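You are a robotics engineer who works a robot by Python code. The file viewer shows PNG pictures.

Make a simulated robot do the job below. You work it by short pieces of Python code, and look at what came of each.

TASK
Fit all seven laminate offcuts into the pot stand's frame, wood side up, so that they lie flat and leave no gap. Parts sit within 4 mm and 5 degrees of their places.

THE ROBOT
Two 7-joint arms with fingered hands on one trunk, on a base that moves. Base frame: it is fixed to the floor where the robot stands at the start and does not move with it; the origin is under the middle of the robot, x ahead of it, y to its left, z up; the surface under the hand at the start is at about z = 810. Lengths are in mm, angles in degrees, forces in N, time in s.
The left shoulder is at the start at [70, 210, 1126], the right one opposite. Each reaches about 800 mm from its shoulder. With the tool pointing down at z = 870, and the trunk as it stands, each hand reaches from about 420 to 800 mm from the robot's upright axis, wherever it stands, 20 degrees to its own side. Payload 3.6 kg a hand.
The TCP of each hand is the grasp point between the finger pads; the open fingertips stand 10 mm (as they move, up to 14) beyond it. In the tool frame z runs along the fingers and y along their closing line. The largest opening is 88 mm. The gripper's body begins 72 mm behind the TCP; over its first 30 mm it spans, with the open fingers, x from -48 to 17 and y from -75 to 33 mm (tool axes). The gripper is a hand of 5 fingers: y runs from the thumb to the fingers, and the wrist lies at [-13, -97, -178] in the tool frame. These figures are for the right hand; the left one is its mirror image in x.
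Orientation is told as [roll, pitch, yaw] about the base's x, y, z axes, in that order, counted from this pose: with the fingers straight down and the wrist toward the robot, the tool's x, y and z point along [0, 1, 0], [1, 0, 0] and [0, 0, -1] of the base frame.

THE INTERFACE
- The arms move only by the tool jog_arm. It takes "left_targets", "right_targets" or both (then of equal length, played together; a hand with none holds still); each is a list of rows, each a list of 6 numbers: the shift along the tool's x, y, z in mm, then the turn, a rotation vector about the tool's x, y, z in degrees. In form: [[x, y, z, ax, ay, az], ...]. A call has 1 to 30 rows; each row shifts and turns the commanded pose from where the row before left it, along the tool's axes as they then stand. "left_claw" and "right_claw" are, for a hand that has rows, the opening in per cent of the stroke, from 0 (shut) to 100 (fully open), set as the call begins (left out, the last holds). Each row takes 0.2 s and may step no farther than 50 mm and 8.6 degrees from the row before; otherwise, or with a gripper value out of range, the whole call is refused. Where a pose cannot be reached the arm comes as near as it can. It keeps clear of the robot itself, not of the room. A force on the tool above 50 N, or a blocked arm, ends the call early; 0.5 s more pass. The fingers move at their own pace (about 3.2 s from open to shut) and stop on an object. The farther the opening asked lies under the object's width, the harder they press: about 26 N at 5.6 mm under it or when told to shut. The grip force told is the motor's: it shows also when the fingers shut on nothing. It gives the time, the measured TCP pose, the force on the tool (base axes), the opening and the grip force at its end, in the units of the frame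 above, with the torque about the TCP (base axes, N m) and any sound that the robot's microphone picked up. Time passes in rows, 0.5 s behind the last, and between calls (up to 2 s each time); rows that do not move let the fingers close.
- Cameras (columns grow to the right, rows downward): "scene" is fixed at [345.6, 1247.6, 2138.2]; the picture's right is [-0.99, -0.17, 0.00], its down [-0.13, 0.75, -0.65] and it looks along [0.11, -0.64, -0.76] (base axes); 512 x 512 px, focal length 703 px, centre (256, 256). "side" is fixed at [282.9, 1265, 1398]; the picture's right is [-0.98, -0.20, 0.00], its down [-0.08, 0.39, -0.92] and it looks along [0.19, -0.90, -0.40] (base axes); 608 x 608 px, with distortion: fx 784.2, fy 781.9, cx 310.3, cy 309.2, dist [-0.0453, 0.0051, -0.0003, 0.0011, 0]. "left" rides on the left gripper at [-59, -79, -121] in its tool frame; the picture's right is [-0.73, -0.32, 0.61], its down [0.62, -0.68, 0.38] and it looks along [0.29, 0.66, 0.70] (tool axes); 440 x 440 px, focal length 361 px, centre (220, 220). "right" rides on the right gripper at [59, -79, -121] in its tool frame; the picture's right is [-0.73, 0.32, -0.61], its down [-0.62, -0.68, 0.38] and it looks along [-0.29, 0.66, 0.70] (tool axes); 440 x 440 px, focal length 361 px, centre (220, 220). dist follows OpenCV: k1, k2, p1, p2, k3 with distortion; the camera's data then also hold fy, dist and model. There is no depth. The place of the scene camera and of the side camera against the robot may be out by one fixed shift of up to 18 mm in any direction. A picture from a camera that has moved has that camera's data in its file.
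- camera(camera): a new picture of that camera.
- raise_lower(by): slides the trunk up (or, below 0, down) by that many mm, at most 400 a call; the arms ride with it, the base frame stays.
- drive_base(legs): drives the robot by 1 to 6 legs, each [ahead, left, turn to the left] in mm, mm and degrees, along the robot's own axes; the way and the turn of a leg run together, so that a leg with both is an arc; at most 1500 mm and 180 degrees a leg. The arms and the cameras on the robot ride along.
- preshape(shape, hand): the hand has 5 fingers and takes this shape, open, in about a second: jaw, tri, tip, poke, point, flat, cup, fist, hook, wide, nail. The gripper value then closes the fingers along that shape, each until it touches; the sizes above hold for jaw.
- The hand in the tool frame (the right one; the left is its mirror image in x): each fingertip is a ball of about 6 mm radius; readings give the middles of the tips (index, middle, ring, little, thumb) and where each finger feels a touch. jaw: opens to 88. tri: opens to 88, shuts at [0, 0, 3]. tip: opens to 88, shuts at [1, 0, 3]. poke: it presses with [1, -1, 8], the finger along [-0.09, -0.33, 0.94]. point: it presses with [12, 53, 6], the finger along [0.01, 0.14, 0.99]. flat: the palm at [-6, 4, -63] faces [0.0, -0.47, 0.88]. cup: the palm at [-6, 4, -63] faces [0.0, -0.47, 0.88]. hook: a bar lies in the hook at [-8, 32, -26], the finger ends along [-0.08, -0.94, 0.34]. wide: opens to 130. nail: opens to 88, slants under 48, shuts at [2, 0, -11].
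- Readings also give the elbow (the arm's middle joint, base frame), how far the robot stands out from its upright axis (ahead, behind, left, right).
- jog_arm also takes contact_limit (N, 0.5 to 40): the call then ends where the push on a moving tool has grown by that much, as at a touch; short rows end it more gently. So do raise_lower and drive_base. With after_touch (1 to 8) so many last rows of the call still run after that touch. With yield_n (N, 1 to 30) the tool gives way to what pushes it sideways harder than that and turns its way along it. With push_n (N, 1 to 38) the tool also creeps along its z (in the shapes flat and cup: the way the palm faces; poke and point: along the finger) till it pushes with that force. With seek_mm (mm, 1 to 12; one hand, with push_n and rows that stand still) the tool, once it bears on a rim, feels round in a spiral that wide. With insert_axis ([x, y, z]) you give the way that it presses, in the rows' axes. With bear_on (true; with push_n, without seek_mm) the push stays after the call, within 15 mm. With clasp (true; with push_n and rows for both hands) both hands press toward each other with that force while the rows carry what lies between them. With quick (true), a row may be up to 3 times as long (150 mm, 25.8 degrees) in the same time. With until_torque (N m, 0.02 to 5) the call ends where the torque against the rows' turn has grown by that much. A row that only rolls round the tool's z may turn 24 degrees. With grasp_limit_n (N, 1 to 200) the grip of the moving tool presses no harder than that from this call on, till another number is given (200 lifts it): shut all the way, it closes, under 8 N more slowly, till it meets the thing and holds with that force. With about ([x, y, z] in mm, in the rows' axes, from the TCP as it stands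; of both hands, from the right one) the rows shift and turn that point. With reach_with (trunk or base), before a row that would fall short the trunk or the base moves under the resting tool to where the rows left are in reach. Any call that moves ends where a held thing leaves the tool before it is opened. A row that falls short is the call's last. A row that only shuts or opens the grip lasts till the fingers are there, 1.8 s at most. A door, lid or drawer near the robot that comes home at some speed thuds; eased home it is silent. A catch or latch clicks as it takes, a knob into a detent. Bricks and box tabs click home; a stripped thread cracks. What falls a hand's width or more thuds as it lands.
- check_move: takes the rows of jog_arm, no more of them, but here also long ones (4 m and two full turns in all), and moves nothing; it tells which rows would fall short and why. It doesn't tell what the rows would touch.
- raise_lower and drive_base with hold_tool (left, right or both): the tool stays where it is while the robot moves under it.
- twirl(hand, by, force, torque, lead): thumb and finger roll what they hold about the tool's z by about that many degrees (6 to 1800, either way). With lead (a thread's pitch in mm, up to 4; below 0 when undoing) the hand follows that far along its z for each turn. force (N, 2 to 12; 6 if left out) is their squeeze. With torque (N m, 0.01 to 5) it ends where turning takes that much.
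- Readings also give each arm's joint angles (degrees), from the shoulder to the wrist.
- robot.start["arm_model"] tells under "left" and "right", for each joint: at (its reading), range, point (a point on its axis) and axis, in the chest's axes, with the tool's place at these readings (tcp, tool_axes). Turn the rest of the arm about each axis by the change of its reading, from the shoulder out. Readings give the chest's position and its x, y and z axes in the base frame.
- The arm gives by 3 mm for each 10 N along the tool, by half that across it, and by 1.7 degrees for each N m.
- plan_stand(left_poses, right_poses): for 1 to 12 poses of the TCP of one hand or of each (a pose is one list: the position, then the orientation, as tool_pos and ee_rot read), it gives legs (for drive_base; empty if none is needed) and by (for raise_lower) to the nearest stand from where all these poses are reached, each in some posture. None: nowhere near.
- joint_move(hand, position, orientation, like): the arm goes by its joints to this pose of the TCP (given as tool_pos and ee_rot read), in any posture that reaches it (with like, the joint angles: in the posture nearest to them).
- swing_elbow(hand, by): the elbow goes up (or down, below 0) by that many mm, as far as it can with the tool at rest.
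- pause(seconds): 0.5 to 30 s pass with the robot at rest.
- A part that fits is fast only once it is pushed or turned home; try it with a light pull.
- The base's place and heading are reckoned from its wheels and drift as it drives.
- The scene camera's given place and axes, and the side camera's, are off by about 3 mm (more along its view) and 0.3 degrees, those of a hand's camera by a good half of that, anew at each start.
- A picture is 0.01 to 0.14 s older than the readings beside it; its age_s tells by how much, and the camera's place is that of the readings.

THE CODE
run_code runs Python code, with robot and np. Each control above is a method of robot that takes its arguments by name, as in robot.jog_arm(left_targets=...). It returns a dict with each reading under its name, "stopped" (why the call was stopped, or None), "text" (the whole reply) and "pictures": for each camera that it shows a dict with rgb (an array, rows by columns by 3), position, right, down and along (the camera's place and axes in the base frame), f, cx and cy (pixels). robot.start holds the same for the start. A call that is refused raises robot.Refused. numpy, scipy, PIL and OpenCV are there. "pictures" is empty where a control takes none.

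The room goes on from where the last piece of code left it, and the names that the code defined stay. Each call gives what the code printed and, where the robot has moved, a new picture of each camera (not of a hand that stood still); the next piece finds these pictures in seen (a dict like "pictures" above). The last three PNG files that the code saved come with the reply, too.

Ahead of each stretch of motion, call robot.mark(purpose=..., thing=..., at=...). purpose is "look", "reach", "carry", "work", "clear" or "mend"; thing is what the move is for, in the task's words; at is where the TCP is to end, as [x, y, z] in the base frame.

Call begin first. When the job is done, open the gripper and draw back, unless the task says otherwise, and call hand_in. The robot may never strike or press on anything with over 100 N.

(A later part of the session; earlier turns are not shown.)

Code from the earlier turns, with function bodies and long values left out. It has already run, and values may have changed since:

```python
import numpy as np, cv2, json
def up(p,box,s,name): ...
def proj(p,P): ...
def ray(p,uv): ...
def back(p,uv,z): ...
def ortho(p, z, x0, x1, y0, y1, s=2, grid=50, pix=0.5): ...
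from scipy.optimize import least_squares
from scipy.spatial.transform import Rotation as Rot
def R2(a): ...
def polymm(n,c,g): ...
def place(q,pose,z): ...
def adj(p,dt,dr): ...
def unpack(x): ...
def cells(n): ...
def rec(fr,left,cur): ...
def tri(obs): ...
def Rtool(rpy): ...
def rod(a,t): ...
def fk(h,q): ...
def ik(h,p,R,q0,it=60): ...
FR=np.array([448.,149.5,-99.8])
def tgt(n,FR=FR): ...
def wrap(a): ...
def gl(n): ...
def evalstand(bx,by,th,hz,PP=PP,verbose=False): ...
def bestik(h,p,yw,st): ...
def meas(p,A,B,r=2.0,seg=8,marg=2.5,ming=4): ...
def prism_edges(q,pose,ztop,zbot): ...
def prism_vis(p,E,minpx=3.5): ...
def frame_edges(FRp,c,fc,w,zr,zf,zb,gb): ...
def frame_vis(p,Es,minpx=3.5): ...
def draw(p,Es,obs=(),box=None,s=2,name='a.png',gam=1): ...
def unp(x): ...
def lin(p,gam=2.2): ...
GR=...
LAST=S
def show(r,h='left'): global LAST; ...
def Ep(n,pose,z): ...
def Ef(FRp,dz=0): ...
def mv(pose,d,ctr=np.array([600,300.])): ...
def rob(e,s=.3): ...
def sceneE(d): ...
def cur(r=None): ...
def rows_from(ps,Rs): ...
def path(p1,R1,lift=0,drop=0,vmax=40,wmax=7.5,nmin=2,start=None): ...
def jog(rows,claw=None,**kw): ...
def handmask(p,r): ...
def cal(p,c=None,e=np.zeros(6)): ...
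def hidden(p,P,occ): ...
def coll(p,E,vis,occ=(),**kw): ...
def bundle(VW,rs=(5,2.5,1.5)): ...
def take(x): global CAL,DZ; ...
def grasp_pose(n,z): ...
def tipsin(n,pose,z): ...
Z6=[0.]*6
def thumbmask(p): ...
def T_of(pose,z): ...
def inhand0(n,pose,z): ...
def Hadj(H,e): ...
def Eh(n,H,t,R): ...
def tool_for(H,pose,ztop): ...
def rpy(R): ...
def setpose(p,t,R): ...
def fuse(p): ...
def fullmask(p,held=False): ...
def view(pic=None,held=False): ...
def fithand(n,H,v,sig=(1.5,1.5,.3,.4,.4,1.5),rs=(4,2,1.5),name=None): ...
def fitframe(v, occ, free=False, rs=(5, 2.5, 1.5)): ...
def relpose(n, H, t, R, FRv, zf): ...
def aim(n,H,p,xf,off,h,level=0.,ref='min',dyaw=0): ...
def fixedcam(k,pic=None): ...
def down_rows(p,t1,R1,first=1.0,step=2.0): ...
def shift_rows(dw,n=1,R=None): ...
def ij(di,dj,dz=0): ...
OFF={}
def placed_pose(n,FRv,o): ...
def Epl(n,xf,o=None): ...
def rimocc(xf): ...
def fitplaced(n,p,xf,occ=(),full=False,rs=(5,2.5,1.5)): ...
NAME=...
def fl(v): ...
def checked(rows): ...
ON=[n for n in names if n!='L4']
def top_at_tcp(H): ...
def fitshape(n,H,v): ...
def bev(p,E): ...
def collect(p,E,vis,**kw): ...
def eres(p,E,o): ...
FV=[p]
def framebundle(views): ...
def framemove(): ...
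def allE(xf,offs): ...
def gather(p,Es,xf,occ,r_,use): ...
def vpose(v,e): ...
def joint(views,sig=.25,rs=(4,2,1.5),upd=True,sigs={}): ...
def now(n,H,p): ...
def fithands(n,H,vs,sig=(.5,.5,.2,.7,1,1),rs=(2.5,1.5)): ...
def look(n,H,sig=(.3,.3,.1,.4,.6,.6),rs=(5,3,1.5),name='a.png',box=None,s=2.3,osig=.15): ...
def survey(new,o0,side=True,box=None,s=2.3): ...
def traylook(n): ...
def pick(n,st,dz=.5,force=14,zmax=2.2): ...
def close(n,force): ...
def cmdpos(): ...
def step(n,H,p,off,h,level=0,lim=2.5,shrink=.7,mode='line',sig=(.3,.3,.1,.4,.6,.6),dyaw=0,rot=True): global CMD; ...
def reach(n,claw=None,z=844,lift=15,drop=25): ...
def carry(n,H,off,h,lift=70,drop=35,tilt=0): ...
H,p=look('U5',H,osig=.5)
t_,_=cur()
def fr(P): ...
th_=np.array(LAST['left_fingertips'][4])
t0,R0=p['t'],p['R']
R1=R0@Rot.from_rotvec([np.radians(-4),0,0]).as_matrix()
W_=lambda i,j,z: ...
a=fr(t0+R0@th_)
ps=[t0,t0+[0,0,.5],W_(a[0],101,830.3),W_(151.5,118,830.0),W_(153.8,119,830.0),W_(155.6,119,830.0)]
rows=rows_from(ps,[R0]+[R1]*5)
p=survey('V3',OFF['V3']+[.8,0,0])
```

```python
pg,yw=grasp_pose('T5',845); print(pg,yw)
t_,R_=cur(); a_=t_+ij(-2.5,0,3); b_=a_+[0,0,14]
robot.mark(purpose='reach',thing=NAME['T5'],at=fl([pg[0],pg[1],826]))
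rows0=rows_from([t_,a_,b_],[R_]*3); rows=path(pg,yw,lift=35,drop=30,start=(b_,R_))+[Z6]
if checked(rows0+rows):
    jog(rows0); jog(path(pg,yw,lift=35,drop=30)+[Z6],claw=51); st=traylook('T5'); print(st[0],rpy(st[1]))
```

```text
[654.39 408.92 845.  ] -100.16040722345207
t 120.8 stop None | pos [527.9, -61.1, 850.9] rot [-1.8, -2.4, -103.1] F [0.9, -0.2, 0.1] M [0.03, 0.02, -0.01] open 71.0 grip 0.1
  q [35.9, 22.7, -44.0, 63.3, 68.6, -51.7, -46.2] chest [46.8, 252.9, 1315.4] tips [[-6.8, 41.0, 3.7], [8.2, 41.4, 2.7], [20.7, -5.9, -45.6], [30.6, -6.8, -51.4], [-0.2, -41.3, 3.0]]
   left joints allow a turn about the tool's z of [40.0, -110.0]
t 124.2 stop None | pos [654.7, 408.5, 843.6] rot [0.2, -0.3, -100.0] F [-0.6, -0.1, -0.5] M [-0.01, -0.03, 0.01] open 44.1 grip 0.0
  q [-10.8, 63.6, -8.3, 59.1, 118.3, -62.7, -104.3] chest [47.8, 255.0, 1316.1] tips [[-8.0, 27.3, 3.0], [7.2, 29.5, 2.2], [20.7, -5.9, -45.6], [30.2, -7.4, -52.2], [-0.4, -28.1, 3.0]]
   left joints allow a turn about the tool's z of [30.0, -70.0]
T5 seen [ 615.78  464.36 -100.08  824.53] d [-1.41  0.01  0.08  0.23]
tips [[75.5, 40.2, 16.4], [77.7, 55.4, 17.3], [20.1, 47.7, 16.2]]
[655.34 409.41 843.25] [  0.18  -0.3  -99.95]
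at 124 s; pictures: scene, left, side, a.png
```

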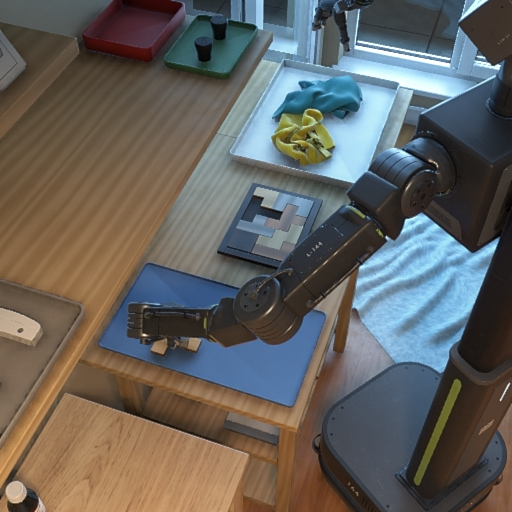

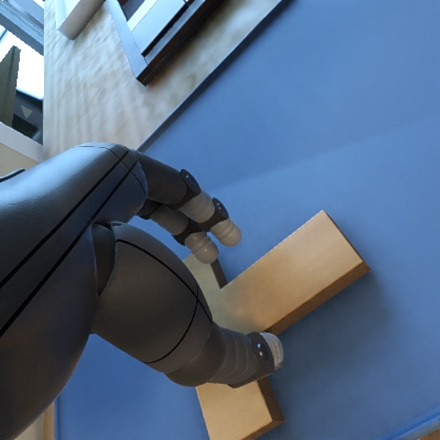

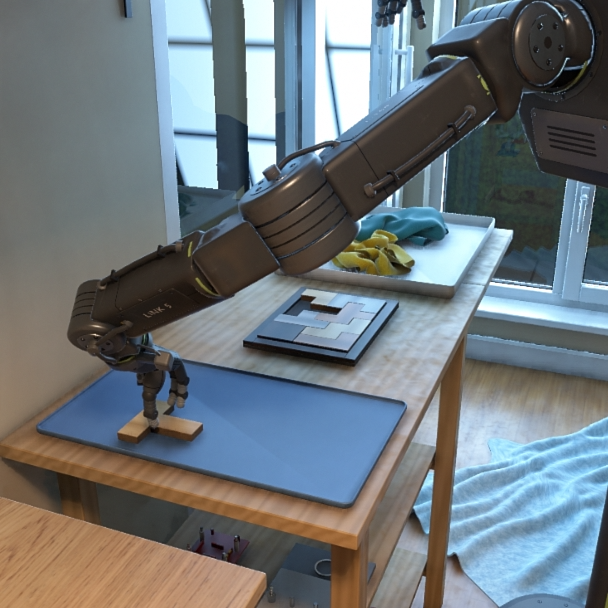

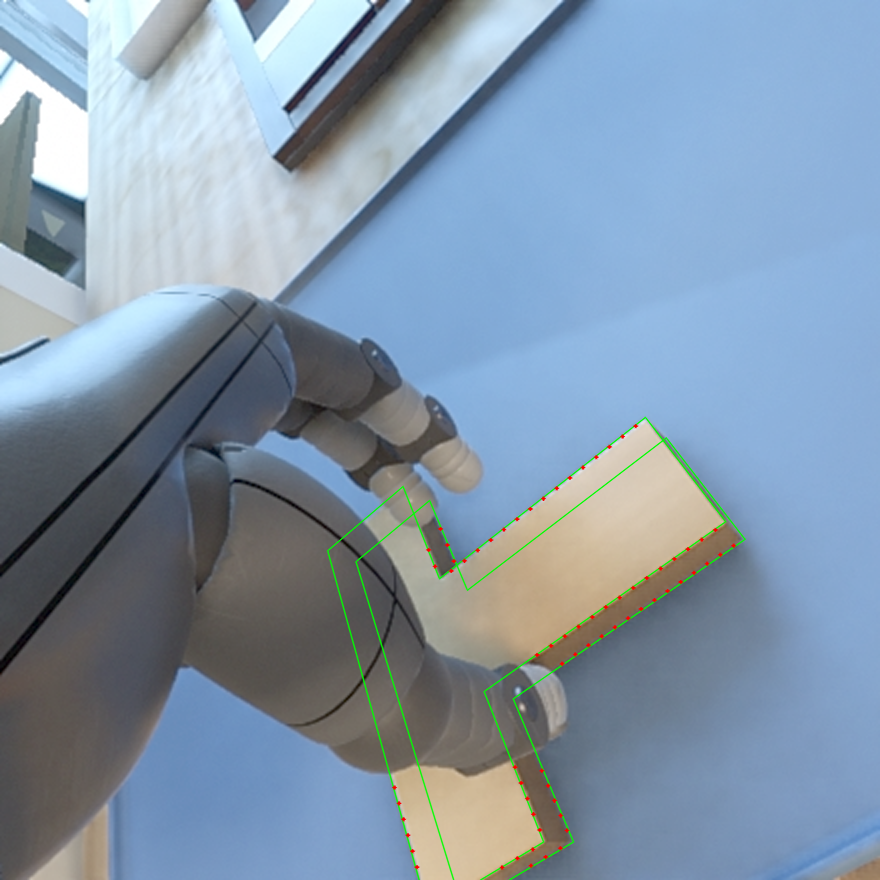

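```python
GR['T5']=((4.5,3.41),-90)
H=pick('T5',st,dz=1.8,zmax=2.7,force=14)
```

```text
t 125.6 stop None | pos [650.5, 408.5, 828.0] rot [0.0, 0.2, -100.0] F [-0.2, 0.6, 0.2] M [0.0, 0.01, 0.01] open 44.1 grip 0.2
  q [-8.8, 61.5, -9.9, 57.1, 116.3, -62.3, -105.0] chest [47.6, 254.9, 1316.1] tips [[-8.0, 27.3, 3.0], [7.2, 29.5, 2.2], [20.7, -5.9, -45.6], [30.2, -7.4, -52.2], [-0.4, -28.1, 3.0]]
   left joints allow a turn about the tool's z of [30.0, -60.0]
tips [[76.2, 36.0, 0.6], [78.4, 51.2, 1.4], [20.8, 43.5, 0.8]] z over top 3.443975402988099
at 126 s; pictures: scene, left, side
```

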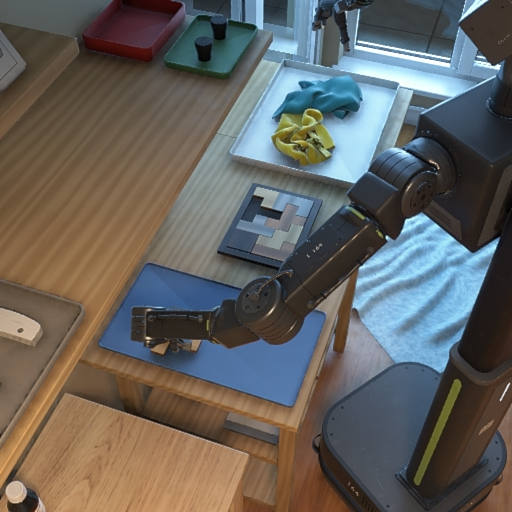

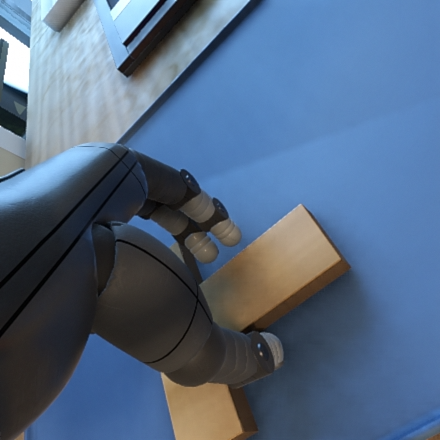

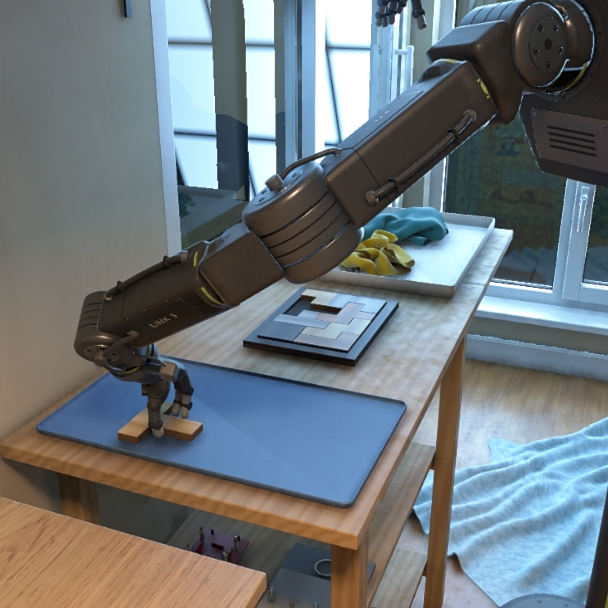

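```python
st=traylook('T5'); print(st[0])
r=jog(shift_rows([1.2,0,826.2-st[0][2]])+[Z6],contact_limit=3)
st=traylook('T5'); print(st[0])
if 824.8<st[0][2]<827.1: H=close('T5',14)
```

```text
T5 seen [615.87 464.95 -99.98 825.04] d [0.09 0.59 0.1  0.74]
tips [[76.9, 35.9, 0.6], [79.1, 51.1, 1.4], [21.5, 43.5, 0.8]]
[650.85 408.86 827.38]
t 126.1 stop None | pos [652.5, 408.5, 827.2] rot [0.0, 0.2, -99.9] F [0.0, -0.3, 0.3] M [-0.02, 0.03, -0.03] open 44.1 grip 0.0
  q [-8.1, 61.3, -10.1, 56.4, 116.1, -62.6, -105.2] chest [47.6, 254.9, 1316.1] tips [[-8.0, 27.3, 3.0], [7.2, 29.5, 2.2], [20.7, -5.9, -45.6], [30.2, -7.4, -52.2], [-0.4, -28.1, 3.0]]
   left joints allow a turn about the tool's z of [30.0, -50.0]
T5 seen [616.35 464.64 -99.96 824.3 ] d [ 0.48 -0.31  0.02 -0.  ]
tips [[76.3, 37.3, -0.2], [78.5, 52.6, 0.6], [20.9, 44.9, -0.0]]
[652.59 408.62 826.57]
t 128.1 stop None | pos [652.7, 408.4, 827.2] rot [0.0, 0.2, -100.0] F [-0.5, 0.3, 0.1] M [0.01, -0.03, -0.01] open 24.3 grip 13.9
  q [-8.1, 61.3, -10.1, 56.4, 116.1, -62.6, -105.2] chest [47.7, 254.9, 1316.1] tips [[-7.7, 18.6, 3.1], [7.4, 18.2, 2.6], [20.7, -6.5, -52.0], [30.8, -5.2, -56.7], [0.7, -20.1, 3.7]]
   left_mean force [-0.07, 0.0, -0.12]
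   left_touch [[-7.7, 15.5, 4.0], [9.0, 15.3, 2.7], None, None, [0.0, -16.5, 2.3]]
   right_mean force [-0.08, -0.04, 0.01]
   left joints allow a turn about the tool's z of [30.0, -50.0]
inhand d [ 0.59  0.21  0.45 -1.53  0.43  0.93] sd [0.18 0.1  0.17 0.19 0.15 0.1 ] n 83 med 0.22
top face at tool z 2.7 tilt [-0.42 -1.79]
at 128 s; pictures: scene, left, side, a.png
```

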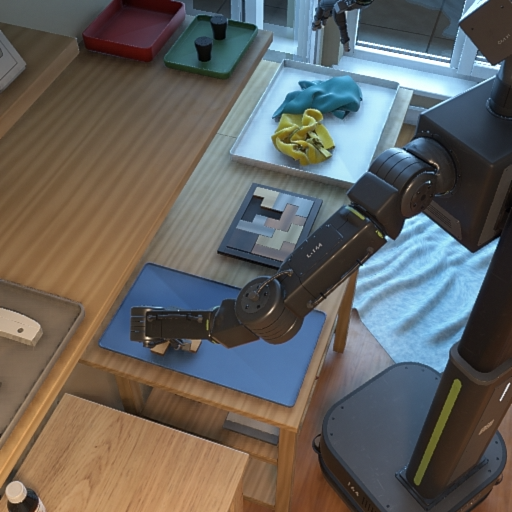

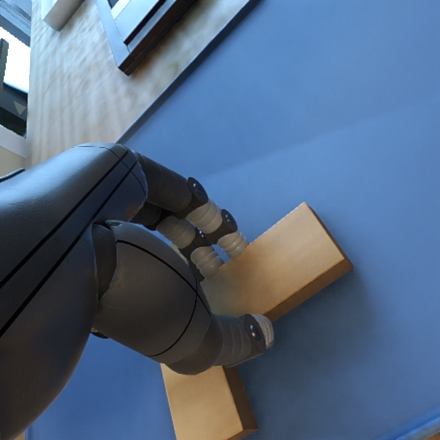

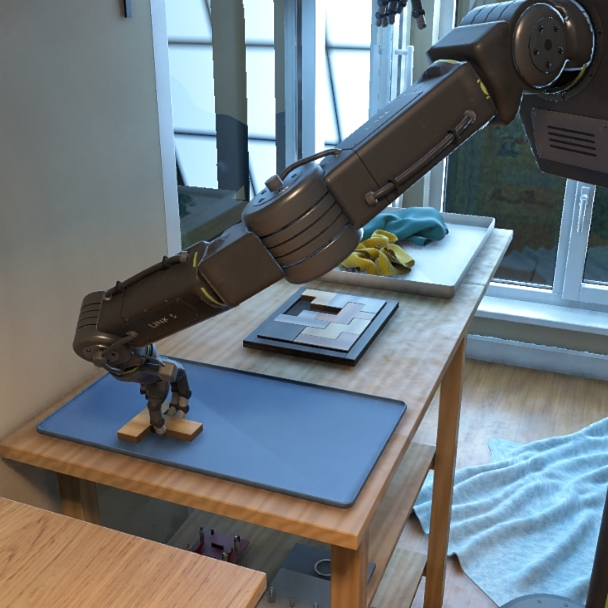

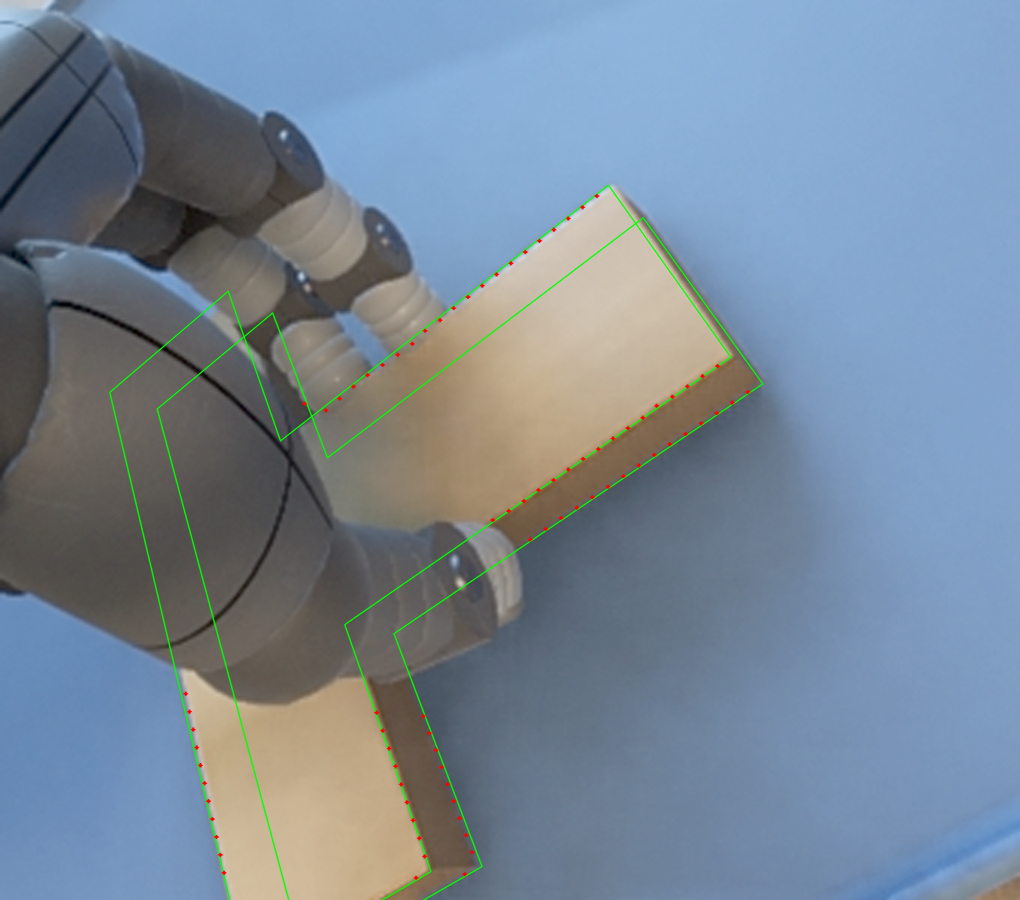

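```python
ON.remove('T5')
def fithands(n,H,vs,sig=(.5,.5,.2,.7,1,1),rs=(2.5,1.5)):
    ps=[cal(v) for v in vs]; e=np.zeros(6)
    for r_ in rs:
        os_=[]
        for p in ps:
            E=Eh(n,Hadj(H,e),p['t'],p['R']); os_.append(coll(p,E,prism_vis(p,E,2.4),[E],r=r_,seg=6,ming=.8))
        sol=least_squares(lambda e:np.r_[rob(np.concatenate([eres(p,Eh(n,Hadj(H,e),p['t'],p['R']),o) for p,o in zip(ps,os_)]),max(.7,r_/4)),e/np.array(sig)],e); e=sol.x
    for p,o in zip(ps,os_):
        ee=eres(p,Eh(n,Hadj(H,e),p['t'],p['R']),o); print({int(k):round(float(np.median(ee[o[0]==k])),1) for k in sorted(set(o[0]))})
    draw(p,[Eh(n,Hadj(H,e),p['t'],p['R'])],[o],(140,180,380,440),4,'c.png',.6)
    print('inhand d',e); return Hadj(H,e)
t1,R1=tool_for(H,tgt('T5'),837)
robot.mark(purpose='carry',thing=NAME['T5'],at=fl(t1))
r=jog(shift_rows([0,0,3])+shift_rows([0,0,14],2))
v=view(held=True); H=fithands('T5',H,[v],sig=(.6,.6,.3,1,3,1.5),rs=(10,6,3,1.5)); top_at_tcp(H)
```

```text
t 129.2 stop None | pos [652.5, 407.8, 844.4] rot [0.0, 0.4, -100.1] F [-0.7, -0.1, -0.4] M [0.02, 0.04, 0.04] open 23.9 grip 13.6
  q [-12.1, 63.9, -7.7, 61.0, 117.5, -61.7, -102.8] chest [47.6, 255.0, 1316.1] tips [[-7.9, 19.2, 3.9], [7.4, 18.2, 2.6], [21.1, -4.1, -55.5], [31.4, -3.9, -59.6], [-1.2, -19.4, 3.4]]
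   left_touch [[-7.2, 15.6, 4.3], [8.0, 14.9, 3.3], None, None, [-0.8, -15.6, 2.2]]
   left joints allow a turn about the tool's z of [30.0, -70.0]
{0: -0.2, 1: -0.1, 4: 0.1, 5: -0.3, 6: -0.1, 7: -0.3, 8: 0.0, 13: 0.1, 14: 0.7, 15: 0.3}
inhand d [-0.82  0.2  -0.33  0.21 -0.39 -1.65]
top face at tool z 2.37 tilt [-0.08 -1.58]
at 129 s; pictures: scene, left, side, c.png
```

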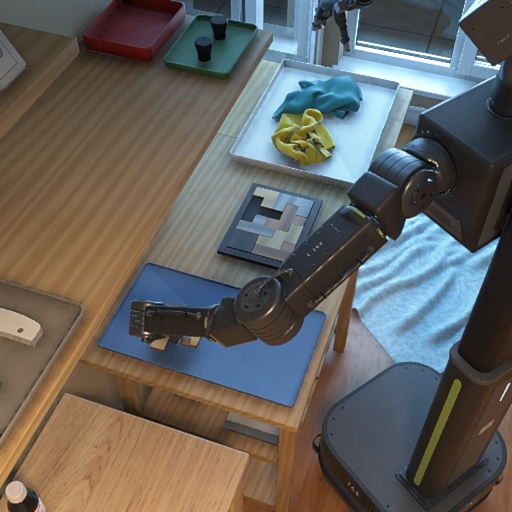

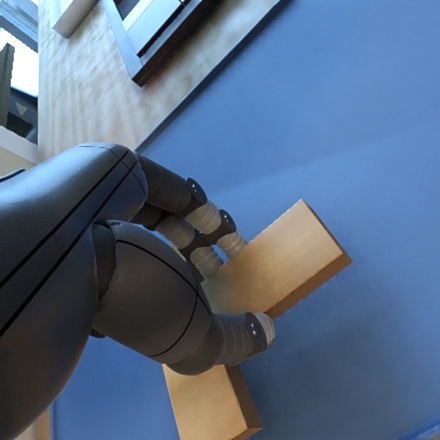

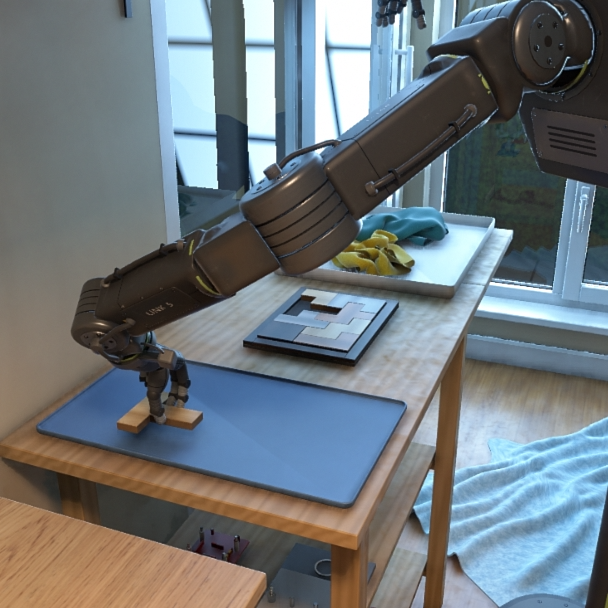

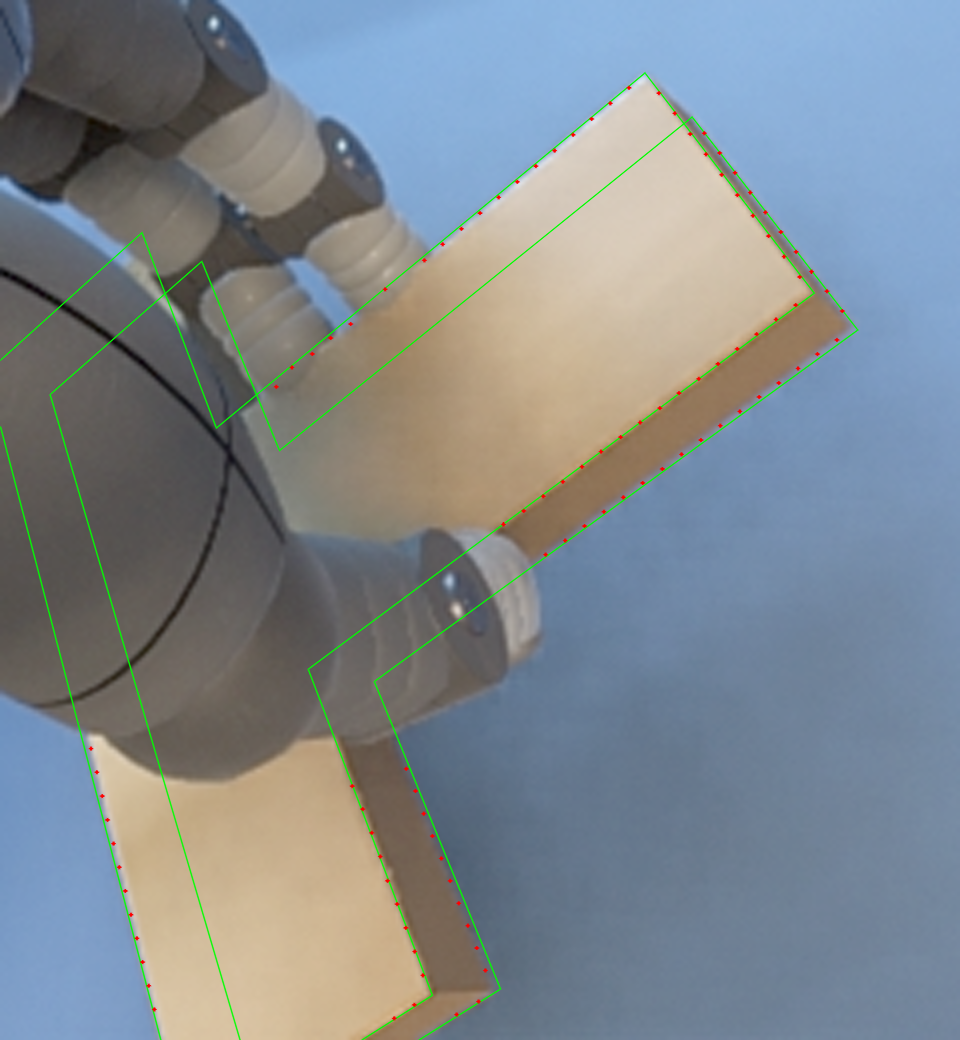

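```python
t1,R1=tool_for(H,placed_pose('T5',FR,(.5,1.2,0)),828+19); a=rpy(R1); print(t1,a); R1=Rtool([0,a[1]/2,a[2]])
rows=path(t1,R1,lift=25,drop=30,vmax=34)+[Z6]
if checked(rows):
    r=jog(rows)
    H,p=look('T5',H,sig=(.5,.5,.2,1,2,1.5),rs=(8,5,3,1.5),osig=.4); top_at_tcp(H)
```

```text
[530.81 -12.76 849.37] [  -0.08    1.58 -100.87]
t 132.7 stop None | pos [529.3, -13.2, 851.6] rot [-0.1, 0.5, -101.1] F [-0.6, -0.2, -1.1] M [0.01, 0.0, -0.02] open 23.4 grip 14.4
  q [29.4, 30.0, -42.2, 75.9, 62.9, -52.8, -38.6] chest [46.7, 254.1, 1316.1] tips [[-7.1, 17.2, 4.1], [7.4, 18.2, 2.6], [23.0, -3.3, -54.9], [31.7, -3.8, -60.2], [-0.2, -20.5, 2.7]]
   left_touch [[-7.0, 14.4, 3.6], [7.6, 15.4, 3.3], None, None, [-0.1, -15.8, 2.6]]
   left joints allow a turn about the tool's z of [60.0, -100.0]
{0: -0.1, 1: -0.1, 4: -0.1, 5: 0.4, 6: 0.0, 7: -0.1, 8: 0.1, 10: 1.2, 13: 0.2, 14: 0.1, 15: 0.0}
inhand d [ 0.24 -0.21 -0.01  0.85 -0.44  0.66]
{'L4': [0.2, -0.38, -0.24], 'F5': [0.18, -0.0, -0.29], 'W5': [0.0, -0.83, 0.34], 'T4': [0.83, -0.59, 0.33], 'V3': [2.1, -0.25, -0.13], 'U5': [1.19, 0.55, -0.42]} view err [-0.44 -0.98 -0.56 -0.09  0.08  0.01]
NOW: off [ 1.38 -0.47] yaw -0.79 dips toward [-0.34  0.57] h [20.2 20.4 19.8 19.9 19.6 19.1 19.4 19.6]
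top face at tool z 2.36 tilt [ 0.38 -0.73]
at 133 s; pictures: scene, left, side, c.png, a.png
```

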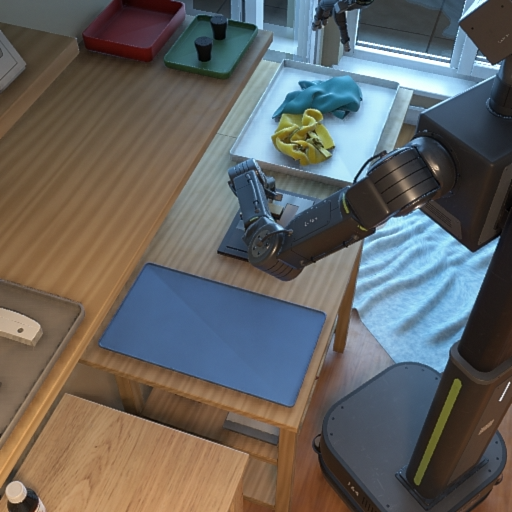

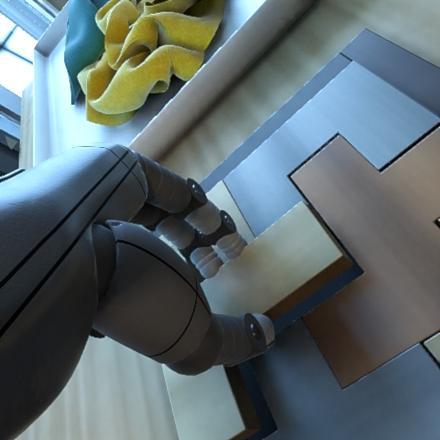

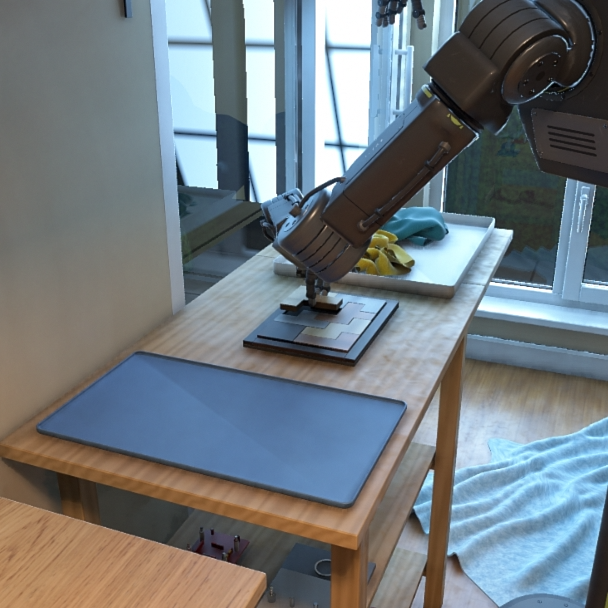

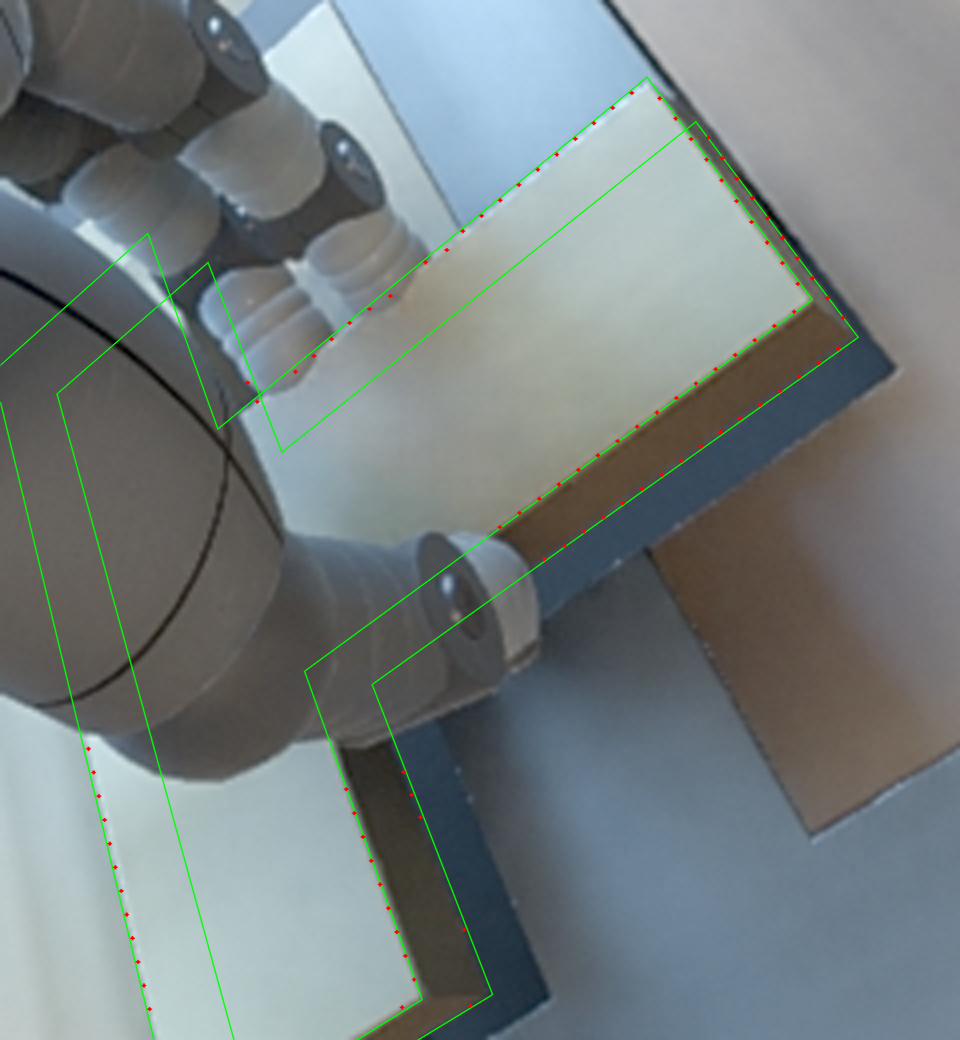

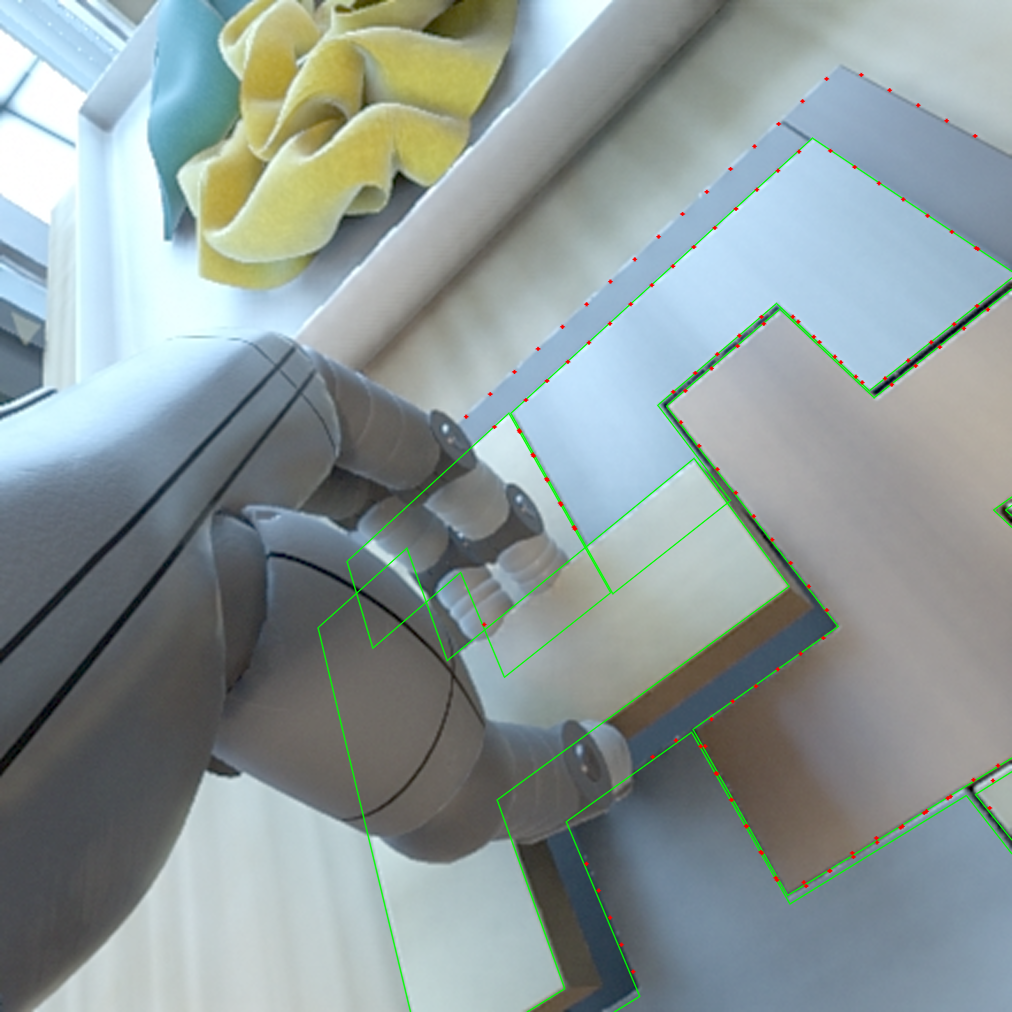

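```python
joint(FV[-2:],sig=.3); p=vpose(FV[-1],FV[-1]['e'])
CMD=p['t'].copy(); ERR=[np.zeros(3)]
H,p=step('T5',H,p,(.9,1.0),13.6,level=0,shrink=0,dyaw=-.1)
```

```text
{'L4': [0.2, -0.38, -0.24], 'F5': [0.22, 0.03, -0.17], 'W5': [-0.07, -0.75, 0.38], 'T4': [0.77, -0.43, 0.34], 'V3': [2.08, -0.07, -0.16], 'U5': [1.21, 0.54, -0.35]} view err [-0.37 -0.92 -0.33 -0.01  0.07  0.02]
now: off [ 1.29 -0.41] yaw -0.78 dips toward [-0.26  0.58] h [20.46 20.6  19.96 20.11 19.79 19.36 19.67 19.82] tcp [528.93 -13.2  850.51]
aim [530.37 -13.24 844.53] [  -0.2     0.73 -100.32] move [ 1.44 -0.04 -5.98] h [14.56 14.55 13.91 13.91 13.6  13.6  13.91 13.91]
cmd move [ 1.44 -0.04 -5.98]
t 133.7 stop None | pos [531.4, -12.7, 844.9] rot [0.0, 1.0, -100.2] F [0.3, 0.4, -0.6] M [-0.03, 0.01, 0.01] open 23.4 grip 14.3
  q [29.4, 29.4, -42.4, 74.8, 62.0, -52.2, -38.1] chest [46.7, 253.9, 1316.1] tips [[-7.1, 17.2, 4.1], [7.4, 18.2, 2.6], [23.0, -3.3, -54.9], [31.7, -3.8, -60.2], [-0.2, -20.5, 2.7]]
   left_mean force [-0.03, -0.03, -0.59]
   left_touch [[-6.4, 14.7, 3.7], [8.2, 15.0, 2.8], None, None, [0.3, -16.5, 2.8]]
   right_mean force [0.13, -0.18, 0.13]
   left joints allow a turn about the tool's z of [60.0, -100.0]
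{0: -0.1, 1: -0.1, 4: 0.0, 5: 0.3, 6: -0.1, 7: -0.0, 8: 0.1, 10: 1.2, 13: 0.2, 14: 0.3, 15: -0.0}
inhand d [ 0.01  0.01  0.   -0.   -0.08  0.05]
{'L4': [0.2, -0.38, -0.24], 'F5': [0.2, 0.05, -0.15], 'W5': [-0.03, -0.81, 0.35], 'T4': [0.82, -0.42, 0.28], 'V3': [2.13, -0.1, -0.14], 'U5': [1.26, 0.49, -0.4]} view err [-0.99 -0.99 -0.22 -0.03  0.08  0.08]
NOW: off [0.88 1.15] yaw 0.04 dips toward [0.23 0.53] h [14.4 14.3 13.7 13.6 13.3 13.7 14.  13.8]
ERR [[0.0, 0.0, 0.0], [0.13, -0.06, -0.16]]
at 134 s; pictures: scene, left, side, c.png, a.png
```

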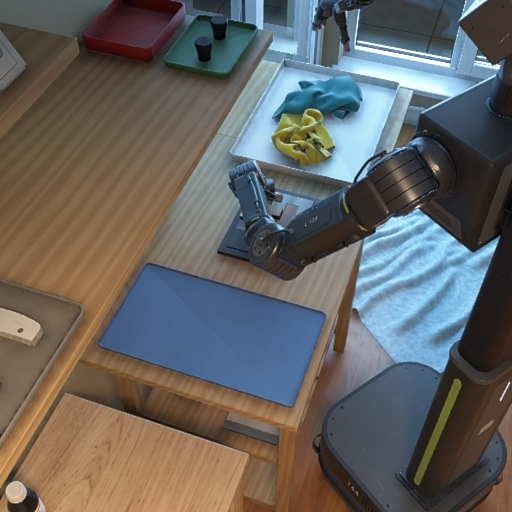

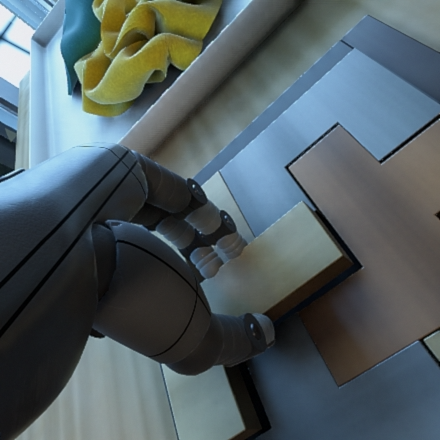

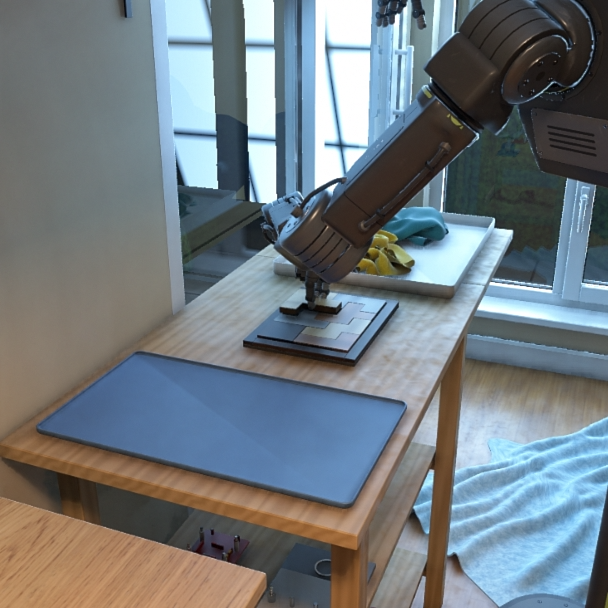

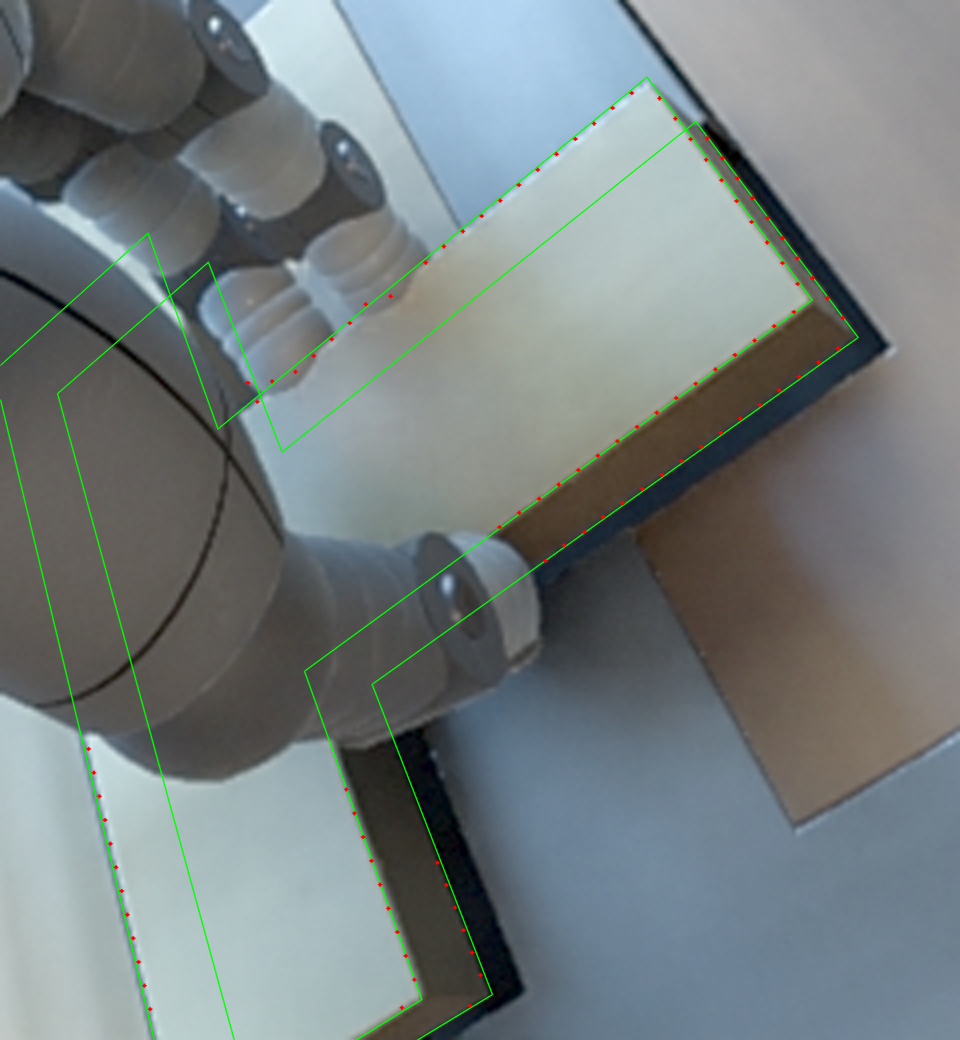

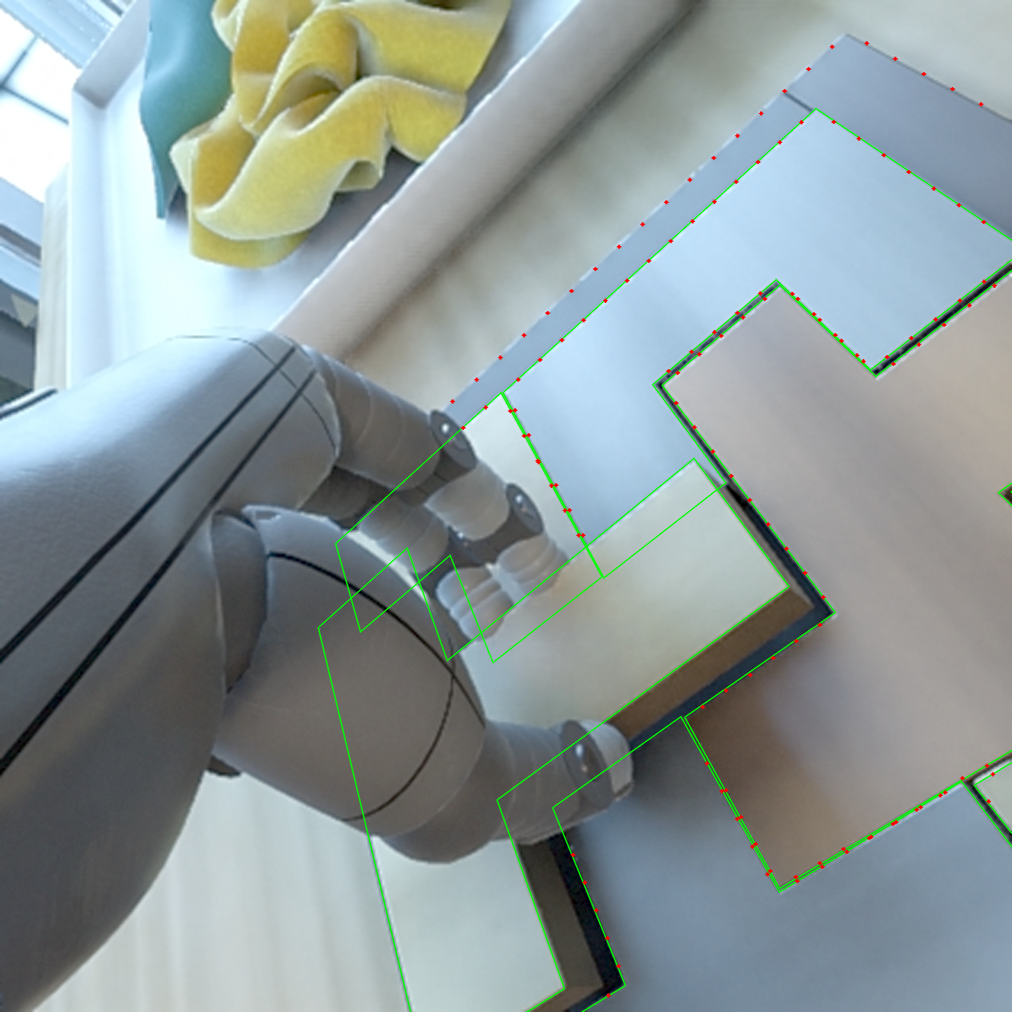

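```python
r=jog(shift_rows(ij(.1,-.3,-3.7),3)+[Z6]+shift_rows(ij(0,-1.3,0))+[Z6]*2,contact_limit=2.5)
H,p=look('T5',H); print(p['t'])
```

```text
t 135.5 stop None | pos [529.2, -12.4, 842.3] rot [0.0, 1.0, -100.2] F [-0.1, -0.6, -0.2] M [0.0, 0.01, 0.01] open 23.4 grip 13.9
  q [29.1, 29.2, -42.5, 74.4, 61.9, -51.8, -38.3] chest [46.7, 254.0, 1316.1] tips [[-7.1, 17.2, 4.1], [7.4, 18.2, 2.6], [23.0, -3.3, -54.9], [31.7, -3.8, -60.2], [-0.2, -20.5, 2.7]]
   left_mean force [0.24, -0.17, -0.47]
   left_touch [[-6.2, 15.7, 4.1], [8.0, 14.6, 3.0], None, None, [-0.2, -15.6, 3.1]]
   right_mean force [-0.05, 0.24, 0.04]
   left joints allow a turn about the tool's z of [60.0, -100.0]
{0: 0.2, 1: -0.0, 4: -0.3, 5: 0.4, 6: 0.2, 7: -0.1, 8: -0.7, 10: 1.5, 14: -0.9, 15: 0.1}
inhand d [-0.14 -0.04 -0.04  0.03 -0.   -0.02]
{'L4': [0.2, -0.38, -0.24], 'F5': [0.22, 0.05, -0.17], 'W5': [-0.02, -0.76, 0.36], 'T4': [0.78, -0.41, 0.37], 'V3': [2.13, -0.07, -0.14], 'U5': [1.29, 0.47, -0.44]} view err [-0.53 -0.54 -0.8   0.04 -0.03  0.06]
NOW: off [ 0.76 -0.54] yaw 0.08 dips toward [0.31 0.41] h [11.  10.9 10.4 10.3 10.  10.5 10.8 10.6]
[528.95 -12.98 841.03]
at 136 s; pictures: scene, left, side, c.png, a.png
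```

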